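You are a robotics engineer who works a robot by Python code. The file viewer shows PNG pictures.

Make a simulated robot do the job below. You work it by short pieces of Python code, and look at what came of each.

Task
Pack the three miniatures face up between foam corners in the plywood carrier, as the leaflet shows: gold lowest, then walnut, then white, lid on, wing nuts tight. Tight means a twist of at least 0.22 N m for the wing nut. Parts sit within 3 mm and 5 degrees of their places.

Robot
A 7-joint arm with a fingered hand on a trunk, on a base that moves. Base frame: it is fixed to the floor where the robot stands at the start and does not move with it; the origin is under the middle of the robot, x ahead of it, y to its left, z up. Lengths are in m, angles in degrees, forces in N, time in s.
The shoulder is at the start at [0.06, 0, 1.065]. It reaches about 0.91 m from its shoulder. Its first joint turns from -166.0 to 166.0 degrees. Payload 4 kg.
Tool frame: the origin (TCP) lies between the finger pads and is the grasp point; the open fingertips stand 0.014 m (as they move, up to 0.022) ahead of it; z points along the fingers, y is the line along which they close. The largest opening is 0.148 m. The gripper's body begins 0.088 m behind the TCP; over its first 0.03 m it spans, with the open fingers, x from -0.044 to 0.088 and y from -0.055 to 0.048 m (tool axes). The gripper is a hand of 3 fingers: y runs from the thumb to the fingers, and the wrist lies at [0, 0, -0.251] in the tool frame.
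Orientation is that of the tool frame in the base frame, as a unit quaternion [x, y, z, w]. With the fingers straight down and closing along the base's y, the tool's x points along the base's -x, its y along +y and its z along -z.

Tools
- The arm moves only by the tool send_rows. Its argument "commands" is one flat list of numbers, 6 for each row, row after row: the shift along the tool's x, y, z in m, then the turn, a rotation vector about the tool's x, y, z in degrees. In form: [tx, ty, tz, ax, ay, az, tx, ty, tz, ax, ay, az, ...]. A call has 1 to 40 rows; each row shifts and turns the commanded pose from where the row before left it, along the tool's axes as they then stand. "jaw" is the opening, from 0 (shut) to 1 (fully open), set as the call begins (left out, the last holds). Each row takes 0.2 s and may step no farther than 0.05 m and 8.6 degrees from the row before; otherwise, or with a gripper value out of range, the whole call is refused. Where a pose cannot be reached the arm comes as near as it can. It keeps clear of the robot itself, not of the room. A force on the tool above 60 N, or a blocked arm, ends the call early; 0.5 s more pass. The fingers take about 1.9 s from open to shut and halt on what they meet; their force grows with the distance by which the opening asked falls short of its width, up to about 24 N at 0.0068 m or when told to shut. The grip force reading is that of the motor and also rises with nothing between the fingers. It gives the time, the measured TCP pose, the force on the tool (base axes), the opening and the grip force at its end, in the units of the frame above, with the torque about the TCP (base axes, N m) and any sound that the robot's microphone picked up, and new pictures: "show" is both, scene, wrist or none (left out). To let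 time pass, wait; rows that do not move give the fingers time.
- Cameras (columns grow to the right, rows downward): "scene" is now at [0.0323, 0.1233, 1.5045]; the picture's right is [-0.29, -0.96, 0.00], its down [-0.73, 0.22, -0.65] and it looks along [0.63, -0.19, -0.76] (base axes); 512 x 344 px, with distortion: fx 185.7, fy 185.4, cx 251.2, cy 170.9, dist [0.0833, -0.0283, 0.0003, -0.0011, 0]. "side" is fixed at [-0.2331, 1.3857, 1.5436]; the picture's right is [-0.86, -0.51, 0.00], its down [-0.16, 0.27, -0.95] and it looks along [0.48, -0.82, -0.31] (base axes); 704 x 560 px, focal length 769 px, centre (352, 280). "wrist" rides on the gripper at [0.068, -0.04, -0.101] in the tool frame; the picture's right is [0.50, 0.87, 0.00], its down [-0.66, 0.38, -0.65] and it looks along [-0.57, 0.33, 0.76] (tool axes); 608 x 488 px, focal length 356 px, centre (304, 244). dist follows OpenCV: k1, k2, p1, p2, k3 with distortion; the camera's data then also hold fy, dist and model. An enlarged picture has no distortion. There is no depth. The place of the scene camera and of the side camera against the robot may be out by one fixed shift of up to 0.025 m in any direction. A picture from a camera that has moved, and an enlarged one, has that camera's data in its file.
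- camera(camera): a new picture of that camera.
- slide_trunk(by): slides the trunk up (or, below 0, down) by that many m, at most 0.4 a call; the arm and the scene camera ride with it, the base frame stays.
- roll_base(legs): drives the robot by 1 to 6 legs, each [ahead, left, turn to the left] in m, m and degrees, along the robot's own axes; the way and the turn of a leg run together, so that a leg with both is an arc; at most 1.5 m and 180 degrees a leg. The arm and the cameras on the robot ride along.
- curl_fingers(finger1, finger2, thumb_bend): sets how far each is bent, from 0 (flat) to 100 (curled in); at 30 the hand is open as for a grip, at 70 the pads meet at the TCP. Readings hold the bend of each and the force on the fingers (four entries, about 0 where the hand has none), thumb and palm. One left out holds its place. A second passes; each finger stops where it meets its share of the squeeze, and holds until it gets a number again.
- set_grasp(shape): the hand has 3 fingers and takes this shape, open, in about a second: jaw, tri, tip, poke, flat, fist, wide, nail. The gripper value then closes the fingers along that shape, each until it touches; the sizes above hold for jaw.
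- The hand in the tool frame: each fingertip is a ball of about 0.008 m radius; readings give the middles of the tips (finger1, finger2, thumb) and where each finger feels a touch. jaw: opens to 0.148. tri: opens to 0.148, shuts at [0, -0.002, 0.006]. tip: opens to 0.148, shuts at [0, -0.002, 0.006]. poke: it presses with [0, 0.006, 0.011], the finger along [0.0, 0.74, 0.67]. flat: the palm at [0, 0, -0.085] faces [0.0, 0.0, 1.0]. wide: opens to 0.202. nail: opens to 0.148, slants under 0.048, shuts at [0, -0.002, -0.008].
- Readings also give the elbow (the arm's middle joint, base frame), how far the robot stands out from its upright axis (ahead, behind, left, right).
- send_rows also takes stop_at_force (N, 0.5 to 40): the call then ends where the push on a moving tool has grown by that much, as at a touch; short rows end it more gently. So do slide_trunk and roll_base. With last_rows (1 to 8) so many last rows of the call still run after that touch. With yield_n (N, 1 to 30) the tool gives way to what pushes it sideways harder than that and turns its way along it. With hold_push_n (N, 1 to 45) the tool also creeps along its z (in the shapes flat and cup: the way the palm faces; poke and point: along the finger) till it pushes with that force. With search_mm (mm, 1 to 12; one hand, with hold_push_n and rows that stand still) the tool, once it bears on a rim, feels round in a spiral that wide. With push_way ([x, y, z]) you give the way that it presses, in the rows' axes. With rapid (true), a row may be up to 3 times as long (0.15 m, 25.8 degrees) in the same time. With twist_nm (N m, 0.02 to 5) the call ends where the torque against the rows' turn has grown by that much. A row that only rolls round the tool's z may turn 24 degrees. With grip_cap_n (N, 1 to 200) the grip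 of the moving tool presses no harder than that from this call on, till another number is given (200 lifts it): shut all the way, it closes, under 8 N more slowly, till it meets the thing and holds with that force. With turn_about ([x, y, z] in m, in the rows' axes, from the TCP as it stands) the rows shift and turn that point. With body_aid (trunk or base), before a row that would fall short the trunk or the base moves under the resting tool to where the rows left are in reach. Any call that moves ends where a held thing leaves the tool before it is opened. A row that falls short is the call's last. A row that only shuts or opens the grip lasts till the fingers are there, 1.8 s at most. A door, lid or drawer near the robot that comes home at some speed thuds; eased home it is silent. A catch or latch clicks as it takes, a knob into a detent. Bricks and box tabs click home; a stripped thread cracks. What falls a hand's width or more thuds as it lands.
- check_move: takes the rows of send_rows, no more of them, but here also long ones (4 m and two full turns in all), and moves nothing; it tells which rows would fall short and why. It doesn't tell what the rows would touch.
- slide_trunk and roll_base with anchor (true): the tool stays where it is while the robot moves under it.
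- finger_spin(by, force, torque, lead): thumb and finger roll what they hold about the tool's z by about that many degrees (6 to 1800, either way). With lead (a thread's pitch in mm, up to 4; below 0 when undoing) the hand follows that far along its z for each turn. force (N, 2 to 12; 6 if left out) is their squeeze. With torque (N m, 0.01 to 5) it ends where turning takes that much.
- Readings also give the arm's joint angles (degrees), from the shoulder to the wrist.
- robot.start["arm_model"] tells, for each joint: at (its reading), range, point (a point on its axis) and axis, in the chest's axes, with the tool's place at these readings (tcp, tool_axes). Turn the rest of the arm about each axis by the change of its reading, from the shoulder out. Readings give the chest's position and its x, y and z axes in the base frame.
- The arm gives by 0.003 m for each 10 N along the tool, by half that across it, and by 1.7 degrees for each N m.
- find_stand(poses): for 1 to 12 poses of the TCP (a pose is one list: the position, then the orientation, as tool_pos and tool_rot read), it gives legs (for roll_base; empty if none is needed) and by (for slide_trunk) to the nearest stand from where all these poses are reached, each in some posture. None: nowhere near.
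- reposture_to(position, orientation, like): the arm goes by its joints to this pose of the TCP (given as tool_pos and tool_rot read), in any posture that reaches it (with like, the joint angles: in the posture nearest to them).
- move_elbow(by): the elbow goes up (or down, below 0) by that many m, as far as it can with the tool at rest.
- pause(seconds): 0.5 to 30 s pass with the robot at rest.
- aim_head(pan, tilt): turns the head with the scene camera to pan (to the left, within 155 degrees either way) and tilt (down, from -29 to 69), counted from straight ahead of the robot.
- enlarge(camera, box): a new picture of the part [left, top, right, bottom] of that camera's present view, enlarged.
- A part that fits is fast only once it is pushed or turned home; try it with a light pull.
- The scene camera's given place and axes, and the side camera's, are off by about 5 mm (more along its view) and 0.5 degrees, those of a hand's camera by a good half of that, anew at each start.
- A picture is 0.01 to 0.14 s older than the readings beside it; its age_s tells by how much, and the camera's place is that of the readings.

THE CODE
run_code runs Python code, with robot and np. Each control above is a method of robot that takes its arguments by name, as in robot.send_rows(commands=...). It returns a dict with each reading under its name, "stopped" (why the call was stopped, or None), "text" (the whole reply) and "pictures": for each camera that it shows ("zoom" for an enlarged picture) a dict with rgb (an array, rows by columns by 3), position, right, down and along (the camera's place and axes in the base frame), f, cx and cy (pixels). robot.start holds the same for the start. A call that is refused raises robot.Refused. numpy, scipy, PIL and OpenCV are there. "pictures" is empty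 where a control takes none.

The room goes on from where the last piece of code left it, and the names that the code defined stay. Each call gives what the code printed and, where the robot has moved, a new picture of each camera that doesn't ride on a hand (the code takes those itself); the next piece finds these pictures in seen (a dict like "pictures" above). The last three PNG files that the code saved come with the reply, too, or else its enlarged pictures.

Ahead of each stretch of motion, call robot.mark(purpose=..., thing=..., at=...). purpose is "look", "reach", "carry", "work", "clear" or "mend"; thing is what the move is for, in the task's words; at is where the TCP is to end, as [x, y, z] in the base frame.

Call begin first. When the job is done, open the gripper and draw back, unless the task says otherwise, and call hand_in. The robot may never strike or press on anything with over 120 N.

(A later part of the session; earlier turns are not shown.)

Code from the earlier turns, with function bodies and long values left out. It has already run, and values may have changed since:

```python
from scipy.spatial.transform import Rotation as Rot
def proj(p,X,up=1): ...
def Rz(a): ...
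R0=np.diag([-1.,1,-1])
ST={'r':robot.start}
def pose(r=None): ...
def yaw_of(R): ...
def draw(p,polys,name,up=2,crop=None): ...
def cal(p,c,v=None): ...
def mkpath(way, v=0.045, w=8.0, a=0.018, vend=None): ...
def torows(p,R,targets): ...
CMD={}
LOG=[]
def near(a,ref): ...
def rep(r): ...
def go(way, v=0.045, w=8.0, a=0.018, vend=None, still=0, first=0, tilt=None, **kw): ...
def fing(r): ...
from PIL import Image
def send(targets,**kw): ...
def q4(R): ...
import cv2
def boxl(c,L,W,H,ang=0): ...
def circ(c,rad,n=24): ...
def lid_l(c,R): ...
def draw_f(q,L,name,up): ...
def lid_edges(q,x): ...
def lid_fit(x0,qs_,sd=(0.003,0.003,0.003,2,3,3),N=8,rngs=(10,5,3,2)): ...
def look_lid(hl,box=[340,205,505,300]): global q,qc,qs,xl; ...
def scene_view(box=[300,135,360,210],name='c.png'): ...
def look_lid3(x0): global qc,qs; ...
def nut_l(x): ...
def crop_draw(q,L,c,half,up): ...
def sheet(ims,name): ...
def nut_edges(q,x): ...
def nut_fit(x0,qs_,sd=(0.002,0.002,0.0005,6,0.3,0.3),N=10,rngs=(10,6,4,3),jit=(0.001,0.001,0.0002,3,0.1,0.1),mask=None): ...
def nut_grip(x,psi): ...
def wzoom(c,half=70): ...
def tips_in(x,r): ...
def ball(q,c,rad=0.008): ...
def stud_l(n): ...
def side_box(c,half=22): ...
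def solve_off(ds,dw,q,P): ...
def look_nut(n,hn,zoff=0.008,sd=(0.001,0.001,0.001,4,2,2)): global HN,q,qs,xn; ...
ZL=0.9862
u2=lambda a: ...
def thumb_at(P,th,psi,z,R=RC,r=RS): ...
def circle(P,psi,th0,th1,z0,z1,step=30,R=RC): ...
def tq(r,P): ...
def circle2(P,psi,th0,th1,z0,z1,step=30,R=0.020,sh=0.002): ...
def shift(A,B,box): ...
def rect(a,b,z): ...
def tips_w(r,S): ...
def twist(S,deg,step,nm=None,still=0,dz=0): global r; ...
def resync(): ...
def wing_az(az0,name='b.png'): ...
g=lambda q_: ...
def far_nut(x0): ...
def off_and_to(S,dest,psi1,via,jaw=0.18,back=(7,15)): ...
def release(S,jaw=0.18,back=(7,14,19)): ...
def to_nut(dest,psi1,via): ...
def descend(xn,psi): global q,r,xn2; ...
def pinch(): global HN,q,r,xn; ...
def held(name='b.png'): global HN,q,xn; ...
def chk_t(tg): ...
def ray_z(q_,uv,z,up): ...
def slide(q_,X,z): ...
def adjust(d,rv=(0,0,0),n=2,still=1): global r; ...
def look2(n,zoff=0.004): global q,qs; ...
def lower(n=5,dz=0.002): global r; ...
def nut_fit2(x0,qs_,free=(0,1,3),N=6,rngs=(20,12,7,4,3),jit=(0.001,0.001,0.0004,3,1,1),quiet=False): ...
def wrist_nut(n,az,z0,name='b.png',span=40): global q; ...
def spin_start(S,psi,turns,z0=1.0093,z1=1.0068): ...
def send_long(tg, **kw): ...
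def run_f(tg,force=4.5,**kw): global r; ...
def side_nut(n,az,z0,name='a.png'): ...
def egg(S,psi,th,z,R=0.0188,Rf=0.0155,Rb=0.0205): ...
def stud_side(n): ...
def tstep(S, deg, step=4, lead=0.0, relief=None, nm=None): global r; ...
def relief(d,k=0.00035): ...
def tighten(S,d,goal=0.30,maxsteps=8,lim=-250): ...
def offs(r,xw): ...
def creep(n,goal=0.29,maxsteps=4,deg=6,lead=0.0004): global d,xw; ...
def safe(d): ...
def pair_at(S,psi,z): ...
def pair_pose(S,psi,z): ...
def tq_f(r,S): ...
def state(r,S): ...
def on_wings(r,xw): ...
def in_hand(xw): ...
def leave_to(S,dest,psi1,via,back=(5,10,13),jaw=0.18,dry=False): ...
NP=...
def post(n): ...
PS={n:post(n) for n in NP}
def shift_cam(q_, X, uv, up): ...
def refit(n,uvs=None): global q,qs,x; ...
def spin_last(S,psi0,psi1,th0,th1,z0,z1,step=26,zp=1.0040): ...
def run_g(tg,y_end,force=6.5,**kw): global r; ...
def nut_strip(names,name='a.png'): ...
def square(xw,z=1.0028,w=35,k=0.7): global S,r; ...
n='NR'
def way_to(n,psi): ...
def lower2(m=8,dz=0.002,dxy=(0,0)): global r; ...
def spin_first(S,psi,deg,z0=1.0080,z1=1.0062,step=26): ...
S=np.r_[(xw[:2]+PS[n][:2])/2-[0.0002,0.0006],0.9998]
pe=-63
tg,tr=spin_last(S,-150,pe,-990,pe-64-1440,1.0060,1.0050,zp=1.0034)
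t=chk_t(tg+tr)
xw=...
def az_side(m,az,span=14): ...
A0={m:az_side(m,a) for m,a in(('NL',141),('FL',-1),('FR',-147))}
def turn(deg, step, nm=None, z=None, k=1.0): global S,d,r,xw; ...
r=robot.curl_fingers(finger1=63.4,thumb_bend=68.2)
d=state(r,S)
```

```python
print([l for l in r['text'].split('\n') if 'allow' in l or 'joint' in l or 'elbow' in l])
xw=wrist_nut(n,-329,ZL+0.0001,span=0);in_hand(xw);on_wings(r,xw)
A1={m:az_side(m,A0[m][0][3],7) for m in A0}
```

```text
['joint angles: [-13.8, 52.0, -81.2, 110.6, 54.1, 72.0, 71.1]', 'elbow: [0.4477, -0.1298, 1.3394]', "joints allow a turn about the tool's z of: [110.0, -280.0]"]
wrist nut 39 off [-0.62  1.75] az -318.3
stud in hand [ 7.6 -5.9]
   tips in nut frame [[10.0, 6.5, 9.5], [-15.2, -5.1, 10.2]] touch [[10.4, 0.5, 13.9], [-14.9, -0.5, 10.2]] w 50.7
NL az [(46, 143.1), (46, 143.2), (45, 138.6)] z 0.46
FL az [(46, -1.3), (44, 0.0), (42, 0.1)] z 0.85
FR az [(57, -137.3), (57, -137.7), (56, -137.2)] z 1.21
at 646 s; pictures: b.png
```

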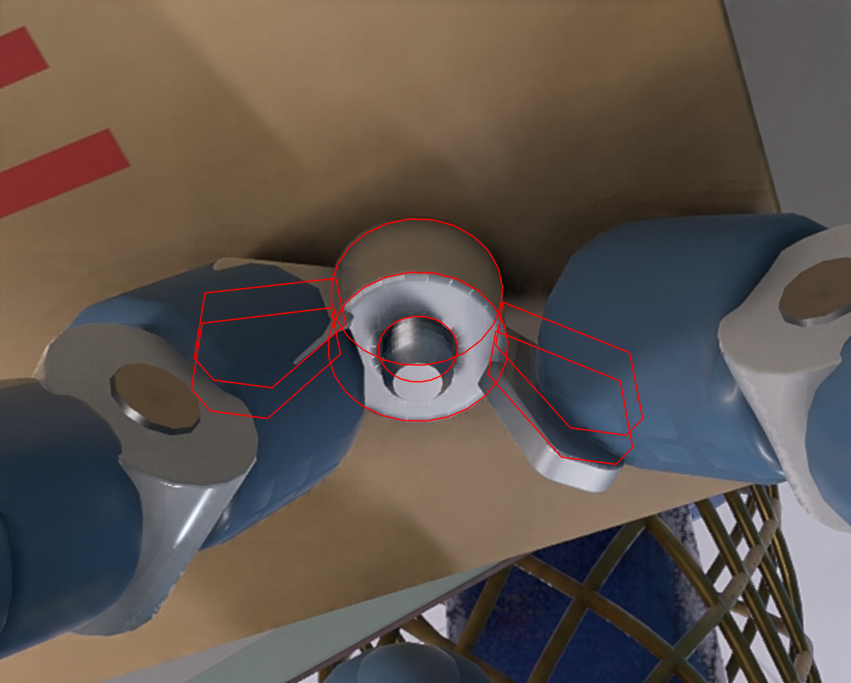

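```python
xw[:2]=(xw[:2]+PS[n][:2])/2
turn(84,6,nm=0.23,z=1.0040)
print([l for l in r['text'].split('\n') if 'allow' in l or 'joint' in l or 'elbow' in l])
```

```text
t 650.1 psi -332 | flank R 13.9 z 12.1 7.1 N | front R 15.1 z 11.6 5.9 N | F [2.11 3.94 1.64] T 0.205 Tf 0.198 [-0.07, 0.03, 0.19] err [0. 0. 0.] [0.0007, -0.0119, 0.0056] [0.0217, 0.0078, 0.006] stopped in row 16: the torque grew by the amount asked; the commanded pose is now the measured one
wrist nut 37 off [ 1.17 -0.03] az -400.3
stud in hand [ 9.3 -7.7]
   tips in nut frame [[10.9, 7.3, 12.1], [-15.1, -5.1, 11.6]] touch [[15.3, 1.1, 20.0], [-14.7, -2.2, 10.8]] w 51.3
['joint angles: [-14.8, 64.2, -90.4, 109.7, 66.1, 83.6, 148.0]', 'elbow: [0.4824, -0.1167, 1.2888]', "joints allow a turn about the tool's z of: [30.0, -360.0]"]
at 650 s; pictures: scene, side, b.png
```

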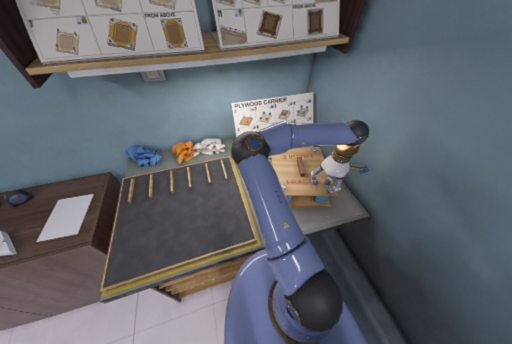

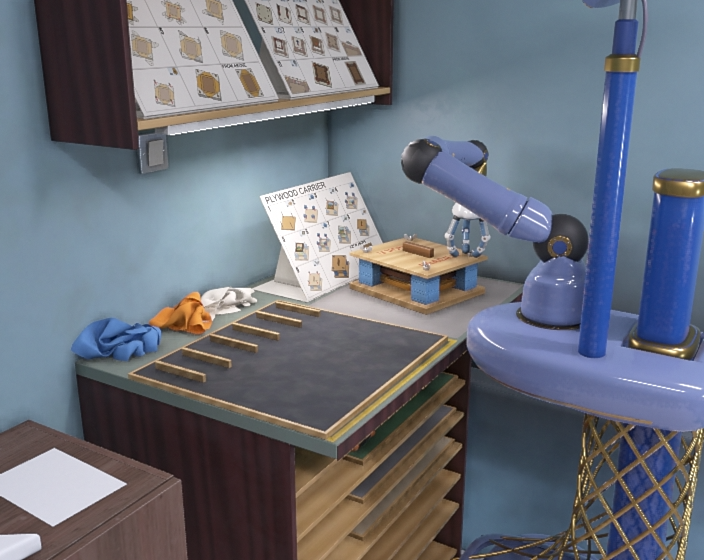

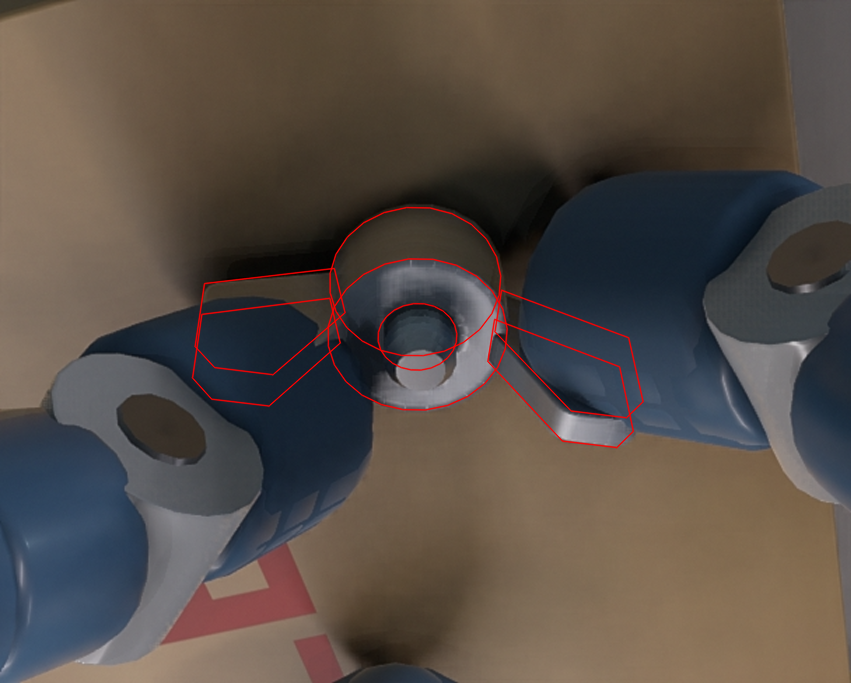

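```python
S=np.r_[xw[:2],0.9998];PS[n]=S.copy();az0=xw[3]
d=tstep(S,6,2,relief=np.array([0,0,-0.0005]));fing(r);print(r['ft_force'],r.get('mean force'))
xw=wrist_nut(n,az0-1,ZL+0.0001,span=0);in_hand(xw);on_wings(r,xw)
A1={m:az_side(m,A0[m][0][3],7) for m in A0}
```

```text
t 651.6 psi -338 | flank R 12.4 z 12.2 11.7 N | front R 18.1 z 10.8 6.3 N | F [3.29 4.46 1.55] T 0.276 Tf 0.264 [-0.08, 0.08, 0.27] err [-0.6  1.   0.6] [0.0007, -0.0119, 0.0056] [0.0239, 0.0076, 0.0069] 
bend [61.0, 56.0, 67.0] r [0.0251, 0.0331, 0.0119] [[0.0239, 0.0076, 0.0069], [-0.0286, 0.0167, 0.0061], [0.0007, -0.0119, 0.0056]] ff [6.3, 0.0, 0.0, 0.0, 11.7, 0.0] [[0.0212, 0.0076, 0.0073], None, [0.0042, -0.0172, -0.0021]]
[2.9, 4.0, 1.6] [3.29, 4.46, 1.55]
wrist nut 39 off [-0.87  0.55] az -401.7
stud in hand [ 9.8 -7.9]
   tips in nut frame [[11.4, 6.9, 12.2], [-16.2, -5.5, 10.8]] touch [[14.7, 1.2, 19.7], [-15.1, -3.1, 10.4]] w 55.9
NL az [(49, 143.1), (48, 143.3), (45, 138.5)] z 0.41
FL az [(44, 0.8), (43, 0.7), (42, 0.7)] z 0.56
FR az [(59, -139.2), (59, -139.7), (58, -140.0)] z 0.94
at 652 s; pictures: scene, side, b.png
```

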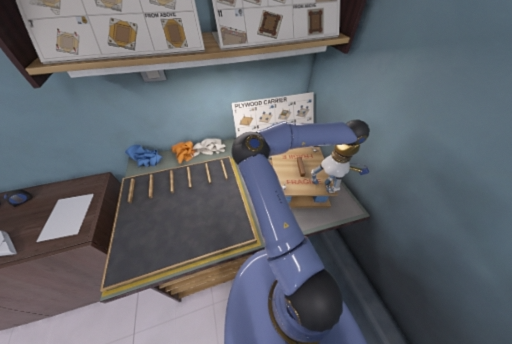

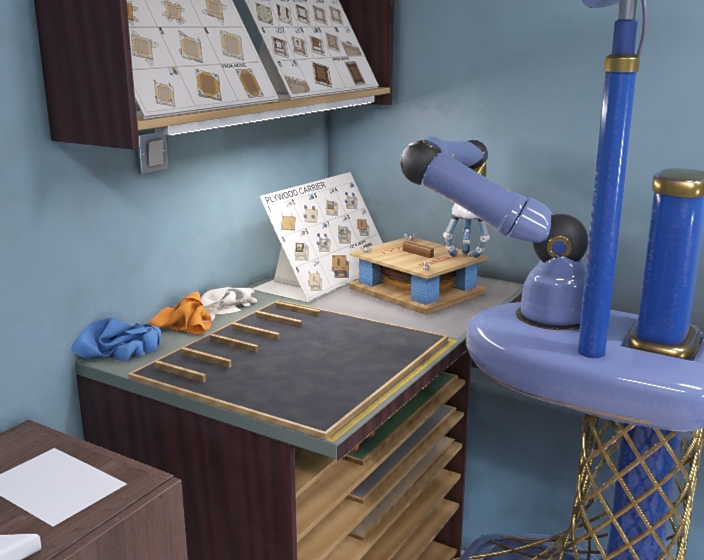

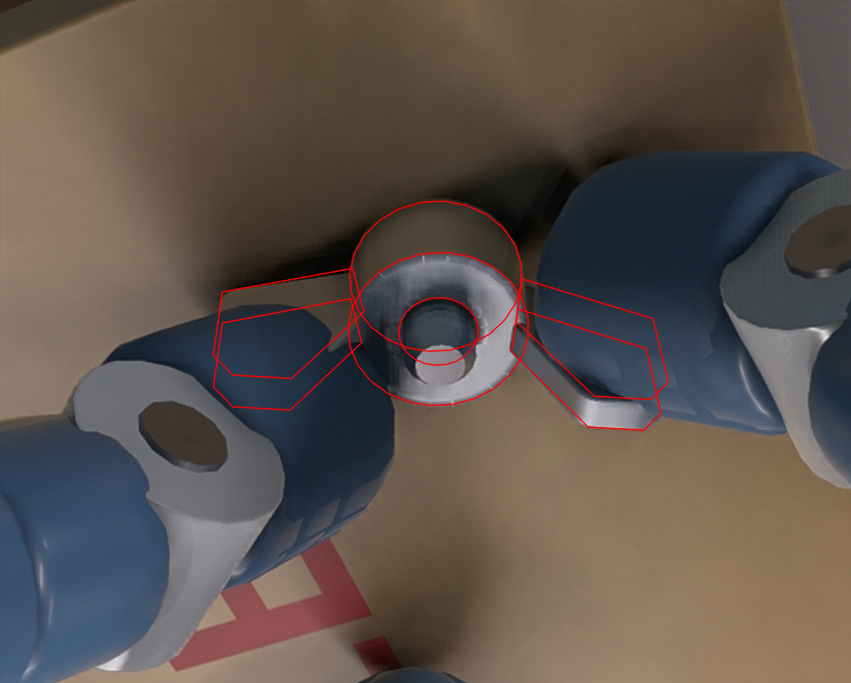

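```python
az0=xw[3]
d=tstep(S,4,2,relief=np.array([0.0003,0.0003,0]));fing(r);print(r['ft_force'],r.get('mean force'))
xw=wrist_nut(n,az0-1,ZL+0.0001,span=0);in_hand(xw);on_wings(r,xw)
```

```text
t 652.5 psi -342 | flank R 13.5 z 13.1 12.9 N | front R 15.9 z 10.8 7.9 N | F [2.63 4.66 0.68] T 0.327 Tf 0.301 [-0.04, 0.11, 0.29] err [0.9 1.1 0.3] [0.0004, -0.0099, 0.0045] [0.025, 0.0054, 0.0065] 
bend [60.0, 56.0, 68.0] r [0.0256, 0.0331, 0.0099] [[0.025, 0.0054, 0.0065], [-0.0286, 0.0167, 0.0061], [0.0004, -0.0099, 0.0045]] ff [7.9, 0.1, 0.1, 0.0, 12.9, 0.0] [[0.0218, 0.0081, 0.0068], None, [0.0053, -0.0163, -0.002]]
[2.5, 5.6, -0.7] [2.63, 4.66, 0.68]
wrist nut 42 off [-0.66  1.01] az -401.9
stud in hand [10.1 -9.5]
   tips in nut frame [[11.5, 8.4, 13.1], [-13.9, -5.4, 10.8]] touch [[14.7, 0.8, 19.4], [-14.7, -1.3, 10.6]] w 59.8
at 653 s; pictures: scene, side, b.png
```

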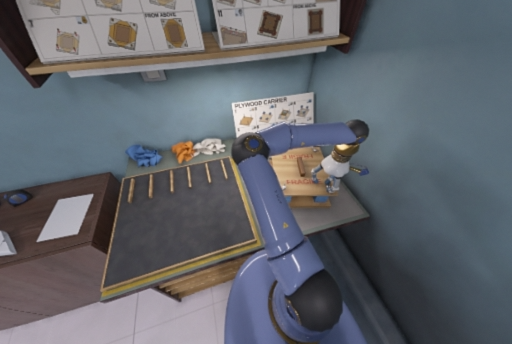

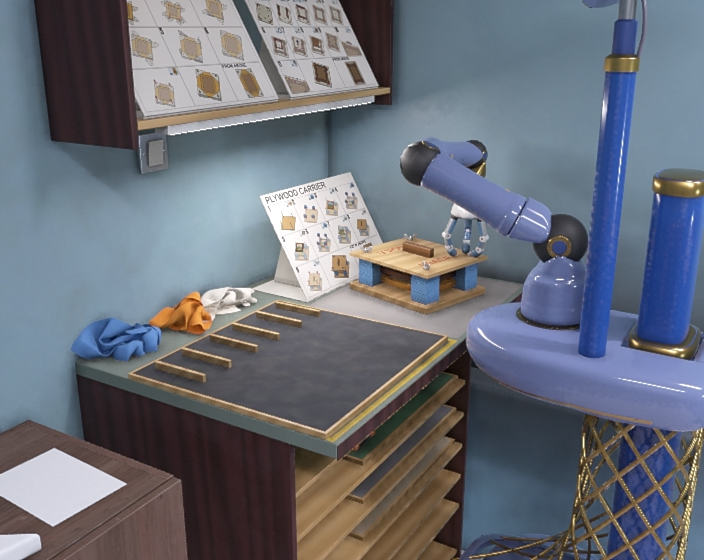

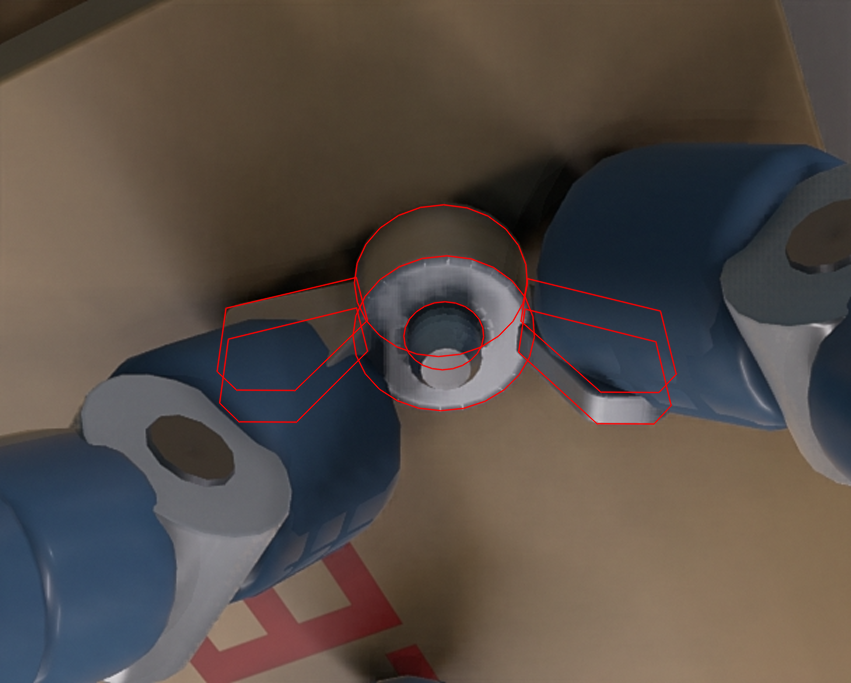

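```python
for c,rr in LOG:
    p=np.array(rr['tool_pos'])
    if np.hypot(p[0]-0.538,p[1]+0.266)<0.06 and p[2]<1.015 and rr['time_s']>300:
        R=Rot.from_quat(rr['tool_rot']).as_matrix();M=R@R0
        T=p+np.array(rr['fingertips'])@R.T-np.r_[0.5381,-0.266,ZL]
        print(rr['time_s'],'psi %.1f'%np.degrees(np.arctan2(M[1,0],M[0,0])),'T %.3f'%tq(rr,np.r_[0.5381,-0.266,1]),rr['finger forces'],'tip az',np.round(np.degrees(np.arctan2(T[:,1],T[:,0]))),np.round(np.hypot(T[:,0],T[:,1])*1000,1),(rr['stopped'] or '')[:50])
import glob,os
print(sorted(glob.glob('*.png'),key=os.path.getmtime)[-30:])
```

```text
397.1 psi 22.0 T 0.001 [0.0, 0.0, 0.0, 0.1, 0.7, 0.1] tip az [163.  77. -86.] [45.4 35.3 24.1] 
402.8 psi 22.0 T 0.044 [0.0, 0.1, 0.0, 0.0, 2.2, 0.0] tip az [161.  85. -96.] [50.5 37.2 23.5] 
408.0 psi 22.0 T 0.002 [0.0, 0.1, 0.0, 0.0, 0.0, 0.1] tip az [168.  70. -83.] [41.2 31.8 27.1] 
413.1 psi -49.3 T 0.133 [0.1, 6.1, 0.0, 0.0, 8.4, 0.1] tip az [ 102.   24. -170.] [39.  12.9 13.2] stopped in row 13: the torque grew by the amount a
415.7 psi -65.2 T 0.221 [0.1, 7.0, 0.0, 0.0, 11.2, 0.1] tip az [  84.    7. -176.] [37.  14.9 12.4] 
418.4 psi -80.9 T 0.212 [0.0, 8.1, 0.0, 0.1, 12.1, 0.0] tip az [ 70.   2. 168.] [36.9 15.2 13.5] 
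421.2 psi -98.8 T 0.337 [0.0, 9.7, 0.0, 0.0, 13.8, 0.1] tip az [ 51.  -9. 150.] [37.1 15.7 12.7] 
422.8 psi -80.2 T 0.026 [0.1, 0.0, 0.1, 0.1, 0.1, 0.1] tip az [ 71.   9. 162.] [45.4 20.4 17.8] 
['d.png', '_t.png', 'c.png', 'a.png', 'b.png']
at 653 s; pictures: none, as the robot has not moved
```

```python
OO=np.array([0.0083,-0.0072,0])
def unload(S,back=(7,14)):
    global r
    y0=CMD['y'];p0=CMD['p'].copy();S0=np.r_[S[:2],0];R_0=CMD['R'].copy()
    robot.mark(purpose='clear',thing='wing nut',at=[float(p0[0]),float(p0[1]),1.04])
    r=send([(S0+Rz(b)@(p0-S0),Rz(b)@R_0) for b in back]);CMD['y']=near(yaw_of(CMD['R']),y0+back[-1]);rep(r)
def hop(S,S1,psi1,back=(6,11,14),zh=1.042,z1=1.0036,jaw=0.27,via=(),dry=False):
    global r
    y0=CMD['y'];p0=CMD['p'].copy();S0=np.r_[S[:2],0];R_0=CMD['R'].copy()
    pre=[(S0+Rz(b)@(p0-S0)+[0,0,dz],Rz(b)@R_0) for b,dz in zip(back,(0.0,0.0005,0.002))]
    pa,ya=pre[-1][0],y0+back[-1];pb,Rb=pair_pose(S1,psi1,z1)
    tg=mkpath([(*pa,ya),(pa[0],pa[1],zh,ya,0.014)]+[(*v,ya+(psi1-ya)*k,b) for v,k,b in via]+[(pb[0],pb[1],zh,psi1,0.014),(*pb,psi1)],vend=0.008)
    m=len(tg);t0=Rot.from_matrix(Rz(-ya)@pre[-1][1]@R0).as_rotvec();t1=Rot.from_matrix(Rz(-psi1)@Rb@R0).as_rotvec();k=np.clip((np.arange(1,m+1)/m-0.15)/0.5,0,1)
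    tg=[(q_,Rz(y)@Rot.from_rotvec(t0+(t1-t0)*kk).as_matrix()@R0) for (q_,y),kk in zip(tg,k)];tg+=[tg[-1]]
    t=chk_t((pre+tg)[:40]);print(len(pre+tg),t)
    if dry or not t.startswith('every row'): return False
    r=send(pre,jaw=jaw,grip_cap_n=20);rep(r)
    if r['stopped']: return False
    robot.mark(purpose='reach',thing='wing nut',at=[float(v) for v in pb])
    r=send(tg);CMD['y']=near(yaw_of(CMD['R']),psi1);rep(r);fing(r);return True
qs=cal(robot.enlarge(camera='side',box=[335,205,495,320])['pictures']['zoom'],'side','side0');draw(qs,sum([stud_l(m) for m in NP],[]),'c.png',1.8)
S1=post('NL')+[0.0005,-0.0003,0];psi1=143-180+86-180;print(psi1)
unload(S)
hop(S,S1,psi1,dry=True)
```

```text
-131
t 653.4 stop None p [ 0.4967 -0.4342  1.0041] err [-0.7 -1.4  0.4] rot [-0.13 -0.09 -0.08] F [-0.6, -0.5, 1.3] T [-0.04, -0.01, 0.1] gap 0.0149 ff [4.0, 0.1, 0.0, 0.1, 2.7, 0.0]
35 every row is in reach
at 653 s; pictures: scene, side, c.png
```

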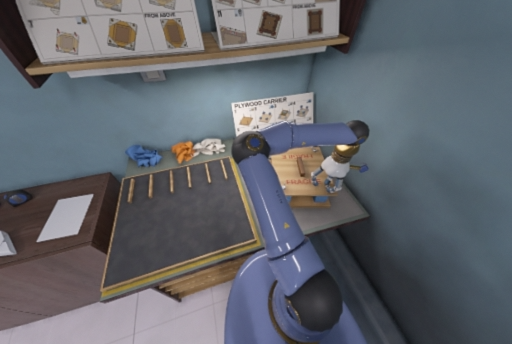

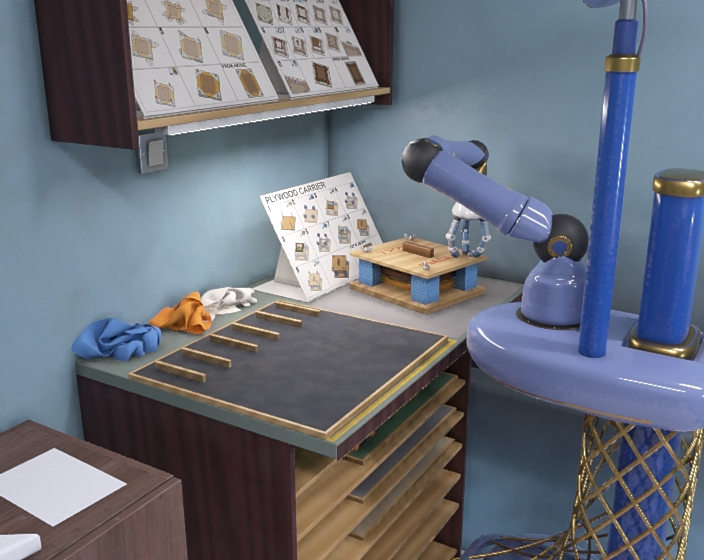

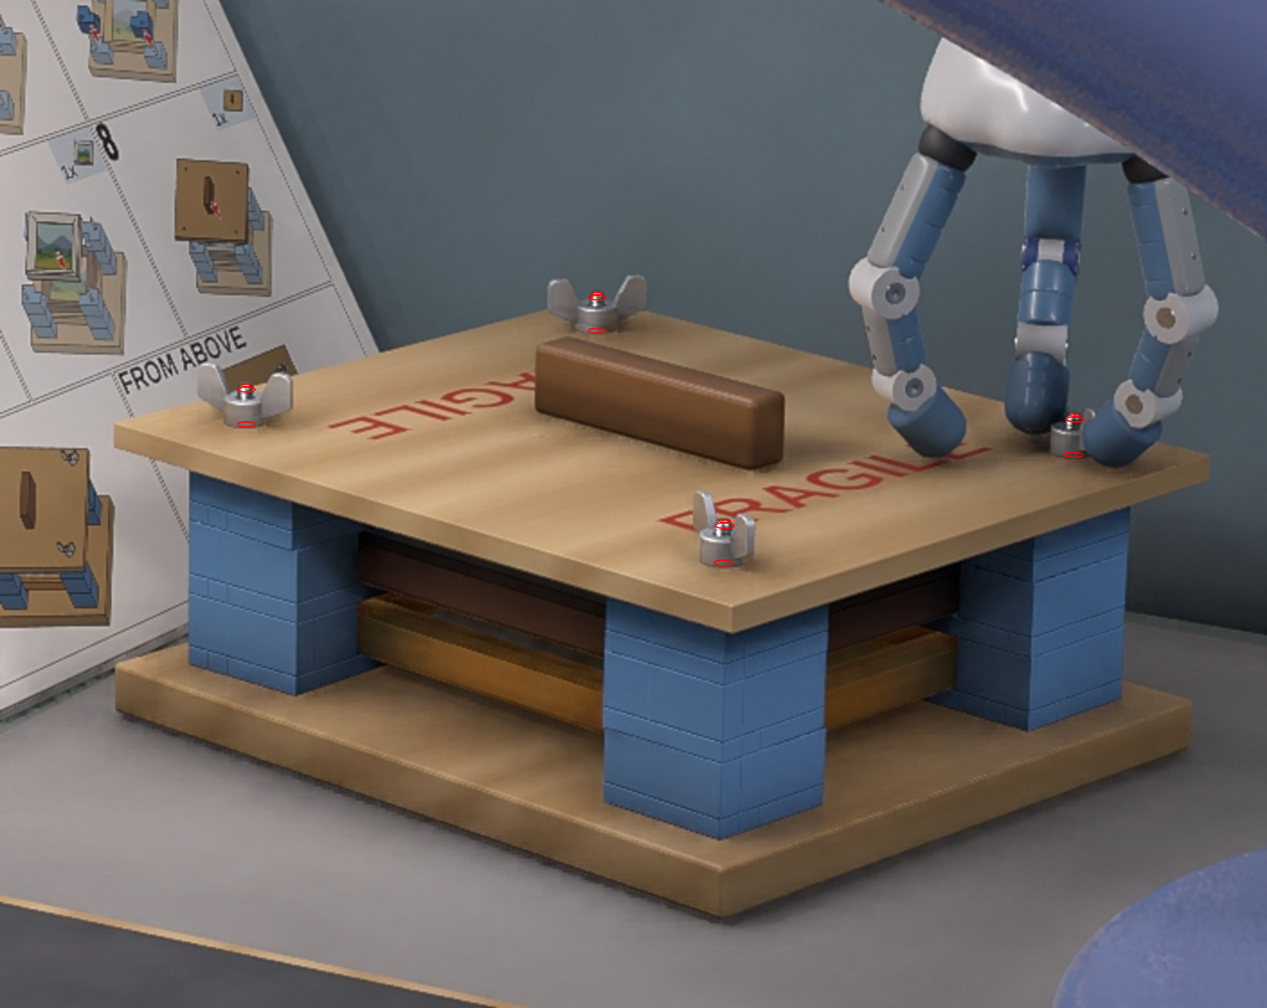

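```python
ok=hop(S,S1,psi1)
n='NL';PS[n]=S1.copy();S=S1.copy()
if ok:
    xw=wrist_nut(n,143,ZL+0.0001,span=0);in_hand(xw);on_wings(r,xw)
    A0['NR']=az_side('NR',-42,7)
```

```text
35 every row is in reach
t 654.5 stop None p [ 0.4923 -0.4312  1.0055] err [-2.4  0.1 -0.2] rot [-0.05 -0.29 -0.33] F [0.0, 0.9, 0.3] T [0.06, 0.0, 0.0] gap 0.0444 ff [0.0, 0.0, 0.1, 0.1, 0.0, 0.0]
t 661.0 stop None p [ 0.5328 -0.2862  1.0038] err [-0.5 -2.   0.2] rot [-0.18 -0.11 -0.43] F [-1.0, 0.1, -0.9] T [-0.03, 0.01, 0.01] gap 0.0402 ff [0.0, 0.0, 0.0, 0.1, 0.0, 0.0]
bend [59.0, 59.0, 59.0] r [0.0278, 0.0291, 0.0282] [[0.0239, 0.0142, 0.0061], [-0.0253, 0.0144, 0.0055], [0.0002, -0.0282, 0.0059]] ff [0.0, 0.0, 0.0, 0.1, 0.0, 0.0] None
wrist nut 63 off [ 0.11 -1.04] az 143.3
stud in hand [ 9.  -8.1]
   tips in nut frame [[25.1, 9.4, 11.1], [-19.1, -10.7, 11.1]] touch [None, None] w 34.4
NR az [(58, -42.4), (58, -42.4), (58, -42.4)] z 1.23
at 661 s; pictures: scene, side, b.png
```

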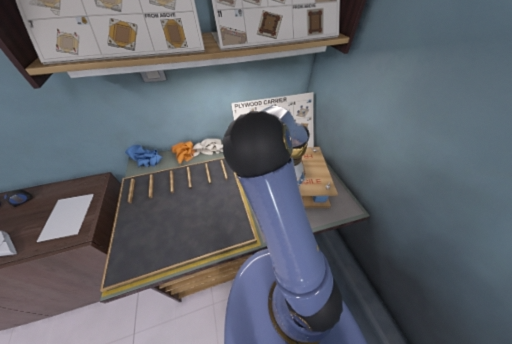

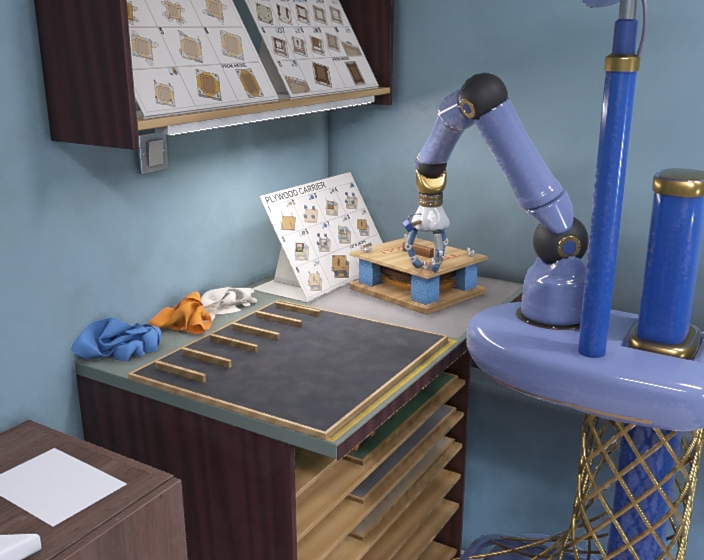

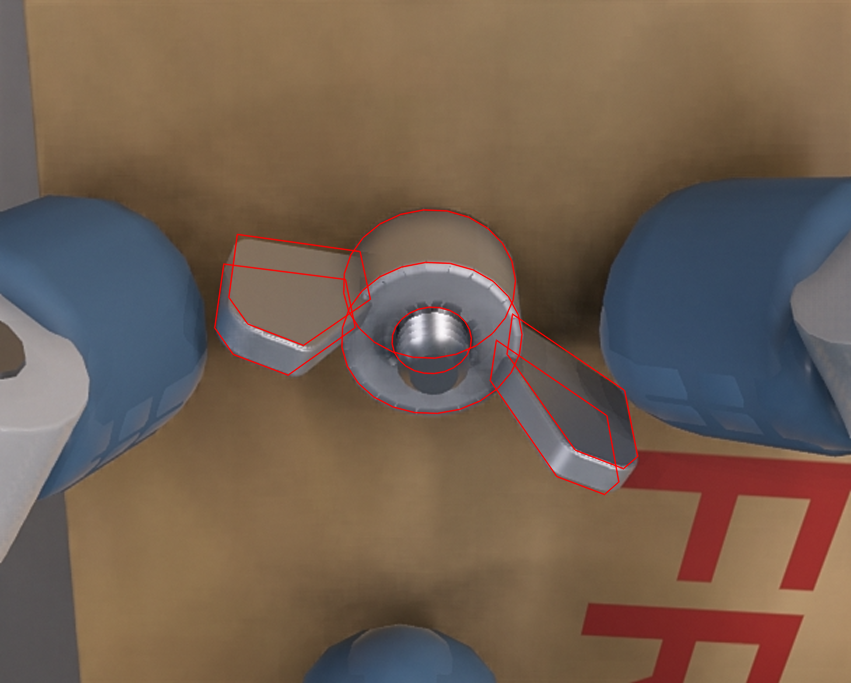

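```python
robot.mark(purpose='work',thing='wing nut',at=[float(v) for v in pair_pose(S,-150,1.0035)[0]])
r=robot.curl_fingers(finger1=63.3,thumb_bend=67.8);ST['r']=r;d=state(r,S);t0=max(0,d['T'])
if max(d['fa'],d['fb'])<7: turn(33,3,nm=float(0.31-t0),z=1.0034)
```

```text
t 662.3 psi -131 | flank R 13.6 z 10.9 2.2 N | front R 17.2 z 11.3 5.8 N | F [2.12 1.41 0.2 ] T 0.068 Tf 0.113 [0.0, -0.02, 0.05] err [ 0.9  1.  -0.1] [0.0003, -0.014, 0.0061] [0.0187, 0.0106, 0.0056] 
t 664.0 psi -145 | flank R 14.6 z 10.4 5.4 N | front R 17.3 z 9.4 9.0 N | F [1.2 3.6 0.6] T 0.253 Tf 0.234 [0.06, 0.06, 0.27] err [0. 0. 0.] [0.0005, -0.013, 0.006] [0.0208, 0.0116, 0.0071] stopped in row 7: the torque grew by the amount asked; the commanded pose is now the measured one
wrist nut 46 off [-1.01  1.64] az -219.0
stud in hand [ 8.6 -7.3]
   tips in nut frame [[11.5, 7.3, 10.4], [-17.7, -5.4, 9.4]] touch [[16.1, 1.4, 14.5], [-16.7, -2.0, 9.1]] w 46.1
at 664 s; pictures: scene, side, b.png
```

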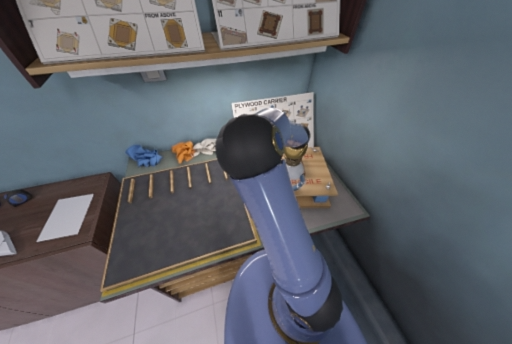

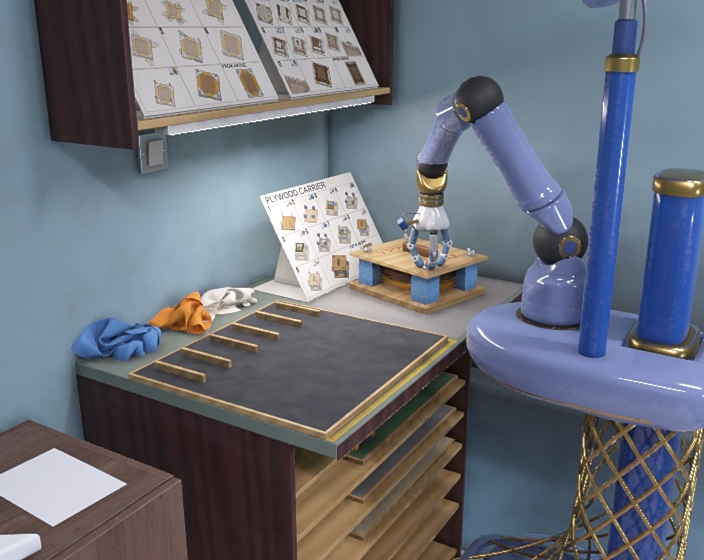

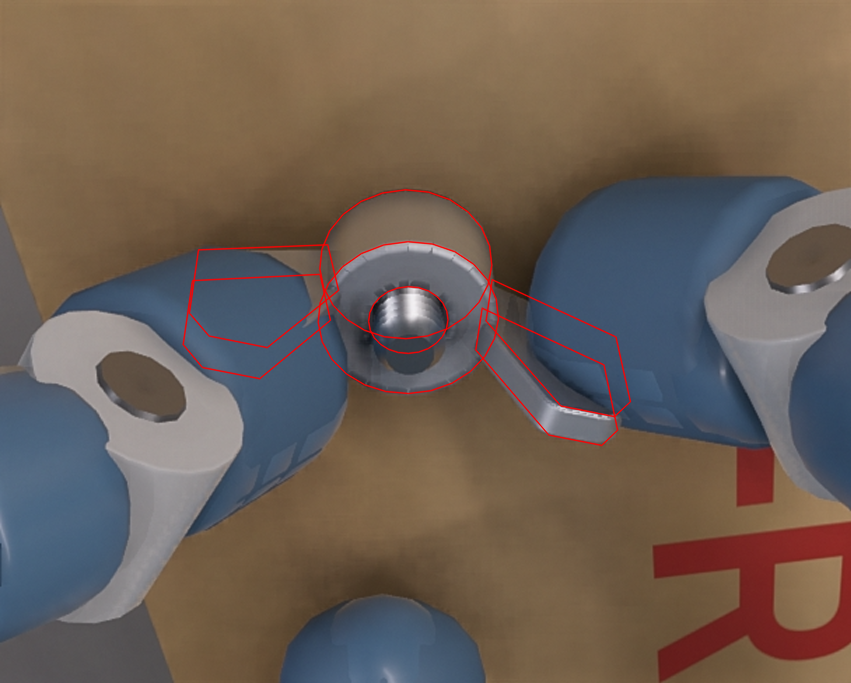

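```python
A1={m:az_side(m,A0[m][0][3],7) for m in('FR','FL','NR')}
S1=post('FR')+[0.0005,-0.0003,0];psi1=-138.5+86
unload(S,back=(6,))
# take up the small bias in my own record of the hand's turn
Rm=pose()[1];CMD['R']=Rot.from_matrix([CMD['R'],Rm]).mean().as_matrix()
ok=hop(S,S1,psi1,back=(5,9,11),zh=1.046)
n='FR';PS[n]=S1.copy();S=S1.copy()
if ok:
    xw=wrist_nut(n,-138.5,ZL+0.0001,span=0);in_hand(xw);on_wings(r,xw)
    A0['NL']=az_side('NL',141,7)
```

```text
FR az [(38, -137.0), (38, -137.4), (38, -137.6)] z 1.52
FL az [(51, -0.1), (50, -0.0), (50, -0.1)] z 0.57
NR az [(57, -42.4), (56, -42.4), (56, -42.4)] z 1.1
t 665.1 stop stopped in row 1: the held thing left the tool; the commanded pose is now the measured one p [ 0.5329 -0.2833  1.0041] err [0. 0. 0.] rot [0. 0. 0.] F [1.4, 3.8, 2.9] T [0.0, -0.05, 0.14] gap 0.0155 ff [6.7, 0.1, 0.1, 0.0, 2.3, 0.0]
22 every row is in reach
t 666.2 stop None p [ 0.5329 -0.2842  1.0058] err [-1.6 -0.2 -0.3] rot [ 0.09 -0.08 -0.16] F [0.0, -0.3, 0.8] T [0.04, -0.03, -0.01] gap 0.0429 ff [0.0, 0.0, 0.0, 0.0, 0.1, 0.0]
t 670.4 stop None p [ 0.7018 -0.511   1.0021] err [-3.7 -2.7 -1.5] rot [-0.04  0.2  -0.12] F [-0.1, -0.7, 3.2] T [0.03, 0.09, 0.01] gap 0.039 ff [0.0, 0.1, 0.0, 0.0, 0.1, 0.1]
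bend [59.0, 59.0, 60.0] r [0.0278, 0.0277, 0.0274] [[0.0243, 0.0136, 0.0057], [-0.024, 0.0138, 0.0065], [-0.0003, -0.0274, 0.0061]] ff [0.0, 0.1, 0.0, 0.0, 0.1, 0.1] None
wrist nut 55 off [-0.64 -0.96] az -139.9
stud in hand [ 5.1 -8.6]
   tips in nut frame [[27.7, 9.1, 9.4], [-14.5, -13.5, 9.7]] touch [None, None] w 32.6
NL az [(51, 140.8), (51, 140.8), (44, 136.2)] z 0.42
at 670 s; pictures: scene, side, b.png
```

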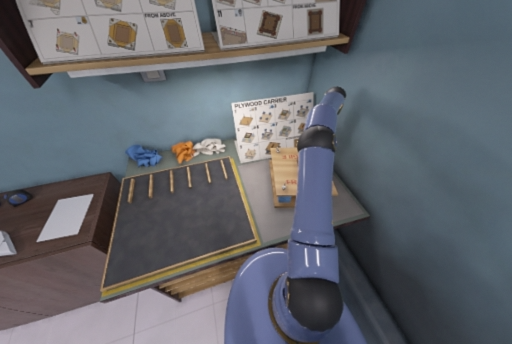

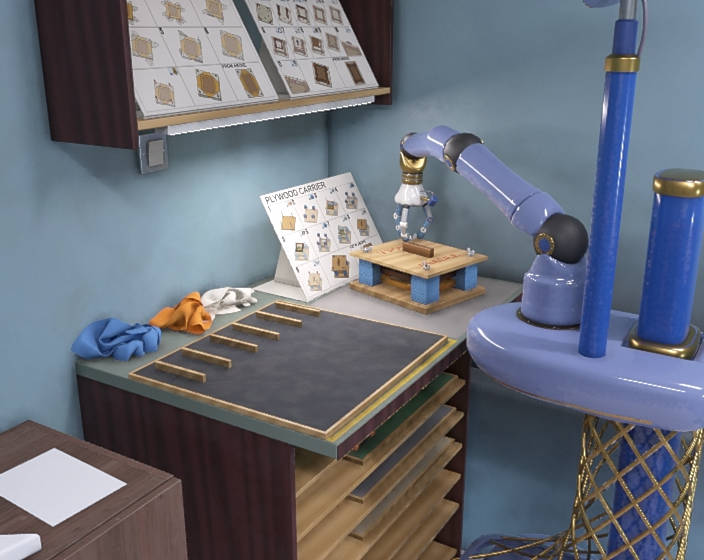

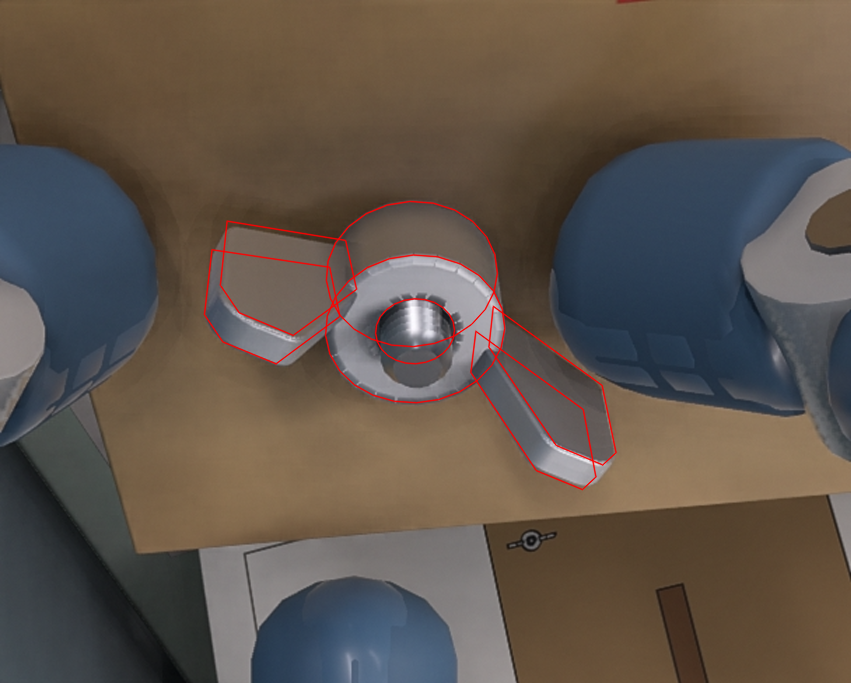

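```python
robot.mark(purpose='work',thing='wing nut',at=[float(v) for v in pair_pose(np.r_[xw[:2],1],-70,1.0035)[0]])
psi=square(xw,z=1.0034,w=33,k=0.8)
xw=wrist_nut(n,xw[3],ZL+0.0001,span=0);o=in_hand(xw);on_wings(r,xw)
if np.abs(o-OO[:2]*1000).max()<1.8 and pose()[0][2]>1.0024:
    r=robot.curl_fingers(finger1=63.3,thumb_bend=67.8);ST['r']=r;d=state(r,S);t0=max(0,d['T'])
    if max(d['fa'],d['fb'])<7: turn(33,3,nm=float(0.31-t0),z=1.0034)
```

```text
t 671.1 stop None p [ 0.7041 -0.5094  1.0043] err [-3.6 -2.3 -0.3] rot [-0.03  0.2  -0.35] F [0.3, 0.5, 0.5] T [0.0, 0.02, -0.02] gap 0.0387 ff [0.0, 0.0, 0.0, 0.1, 0.0, 0.0]
wrist nut 58 off [ 0.25 -0.62] az -139.5
stud in hand [ 7.4 -6.6]
   tips in nut frame [[24.7, 8.3, 11.6], [-17.9, -13.5, 11.3]] touch [None, None] w 33.4
t 672.3 psi -53 | flank R 16.0 z 10.0 2.4 N | front R 13.7 z 10.8 4.4 N | F [-0.63  1.32 -0.08] T 0.028 Tf 0.076 [0.01, 0.03, 0.03] err [-3.8 -0.4 -1.5] [-0.0004, -0.0136, 0.0067] [0.0181, 0.0094, 0.0057] 
t 674.2 psi -69 | flank R 16.1 z 12.1 11.0 N | front R 17.5 z 10.9 10.8 N | F [3.4 1.7 0.8] T 0.374 Tf 0.355 [0.08, 0.09, 0.33] err [0. 0. 0.] [0.0, -0.0151, 0.0064] [0.024, 0.0084, 0.0074] stopped in row 8: the torque grew by the amount asked; the commanded pose is now the measured one
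wrist nut 48 off [0.87 0.15] az -140.2
stud in hand [ 9.7 -7.7]
   tips in nut frame [[13.6, 7.7, 12.1], [-16.4, -7.5, 10.9]] touch [[16.5, 1.4, 19.8], [-15.8, -2.3, 11.4]] w 48.7
at 674 s; pictures: scene, side, b.png
```

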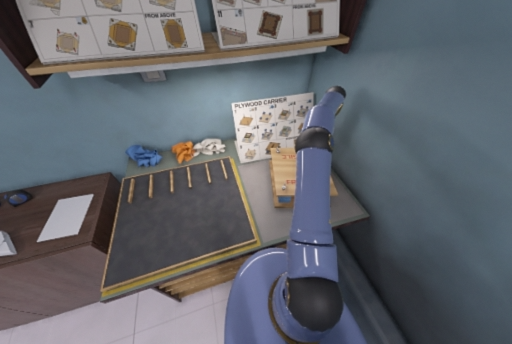

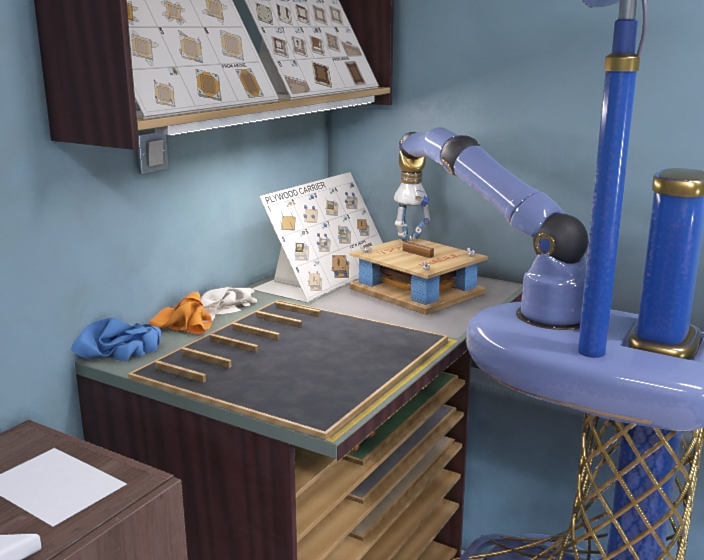

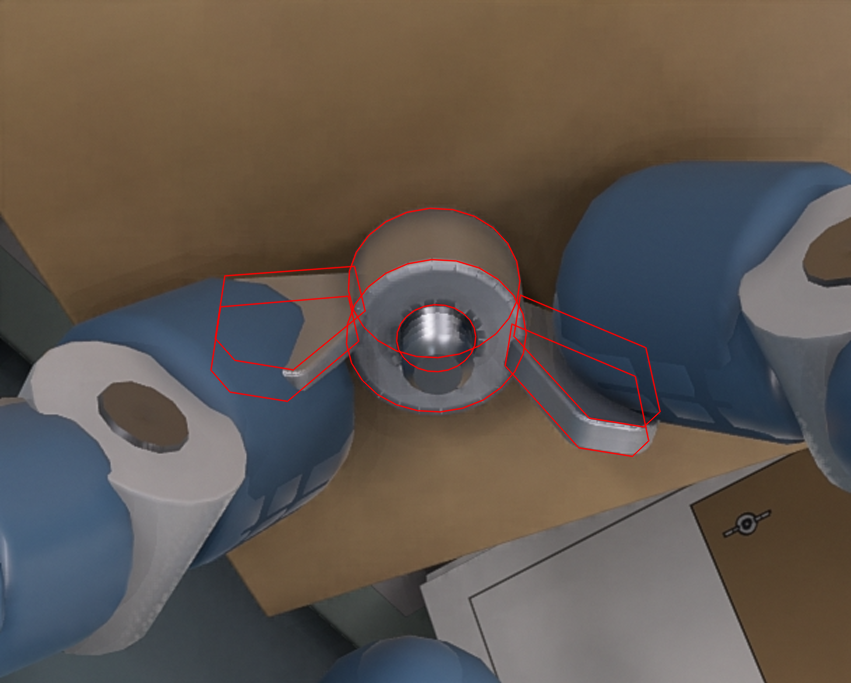

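```python
S=np.r_[xw[:2],0.9998]
y0=CMD['y'];p0=CMD['p'].copy();S0=np.r_[S[:2],0];R_0=CMD['R'].copy()
pre=[(S0+Rz(b)@(p0-S0)+[0,0,dz],Rz(b)@R_0) for b,dz in zip((6,11,14,14,14,14),(0.0,0.0005,0.002,0.012,0.032,0.048))]
end=np.array([0.56,-0.06,1.17])
print(chk_t(pre))
robot.mark(purpose='clear',thing='wing nut',at=[float(v) for v in end])
r=send(pre,jaw=0.27,grip_cap_n=20);CMD['y']=near(yaw_of(CMD['R']),y0+14);rep(r);fing(r)
if not r['stopped']:
    way=[(0.66,-0.38,1.12,CMD['y'],0.08),(*end,CMD['y'])]
    t=chk_t([(q_,y) for q_,y in mkpath([(*CMD['p'],CMD['y'])]+way)]);print(t)
    if t.startswith('every row'): r=go(way,still=1,jaw=1.0);fing(r)
qs=cal(robot.enlarge(camera='side',box=[335,205,495,320])['pictures']['zoom'],'side','side0');draw(qs,[],'a.png',1.8)
qc=cal(robot.enlarge(camera='scene',box=[258,138,350,214])['pictures']['zoom'],'scene');draw(qc,[],'b.png',2)
A1={m:az_side(m,a,7) for m,a in(('NL',141),('FL',0),('FR',-139),('NR',-42))}
Image.fromarray(np.hstack([v[1] for v in A1.values()])).save('c.png')
```

```text
every row is in reach
t 675.8 stop None p [ 0.7056 -0.5092  1.0526] err [-1.5  1.2 -0.4] rot [ 0.06  0.09 -1.14] F [-0.7, -1.1, 0.1] T [0.03, 0.04, -0.01] gap 0.041 ff [0.0, 0.0, 0.0, 0.0, 0.1, 0.0]
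bend [59.0, 59.0, 59.0] r [0.0288, 0.0277, 0.0278] [[0.0249, 0.0144, 0.0061], [-0.024, 0.0138, 0.0065], [-0.0004, -0.0278, 0.0065]] ff [0.0, 0.0, 0.0, 0.0, 0.1, 0.0] None
every row is in reach
t 679.0 stop None p [ 0.5639 -0.0578  1.169 ] err [ 3.9  2.2 -1. ] rot [-0.21 -0.15 -1.12] F [0.9, 1.0, 0.2] T [0.01, 0.04, 0.01] gap 0.1471 ff [0.1, 0.0, 0.1, 0.0, 0.1, 0.0]
bend [30.0, 30.0, 30.0] r [0.0821, 0.0826, 0.082] [[0.071, 0.0413, 0.0063], [-0.0716, 0.0412, 0.0051], [0.0004, -0.082, 0.0062]] ff [0.1, 0.0, 0.1, 0.0, 0.1, 0.0] None
NL az [(53, 140.6), (53, 140.6), (45, 136.1)] z 0.51
FL az [(49, -0.1), (49, -0.0), (49, -0.0)] z 0.61
FR az [(62, -137.6), (62, -138.4), (62, -139.0)] z 1.51
NR az [(58, -42.4), (58, -42.3), (57, -42.4)] z 1.31
at 679 s; pictures: scene, side, a.png, b.png, c.png
```

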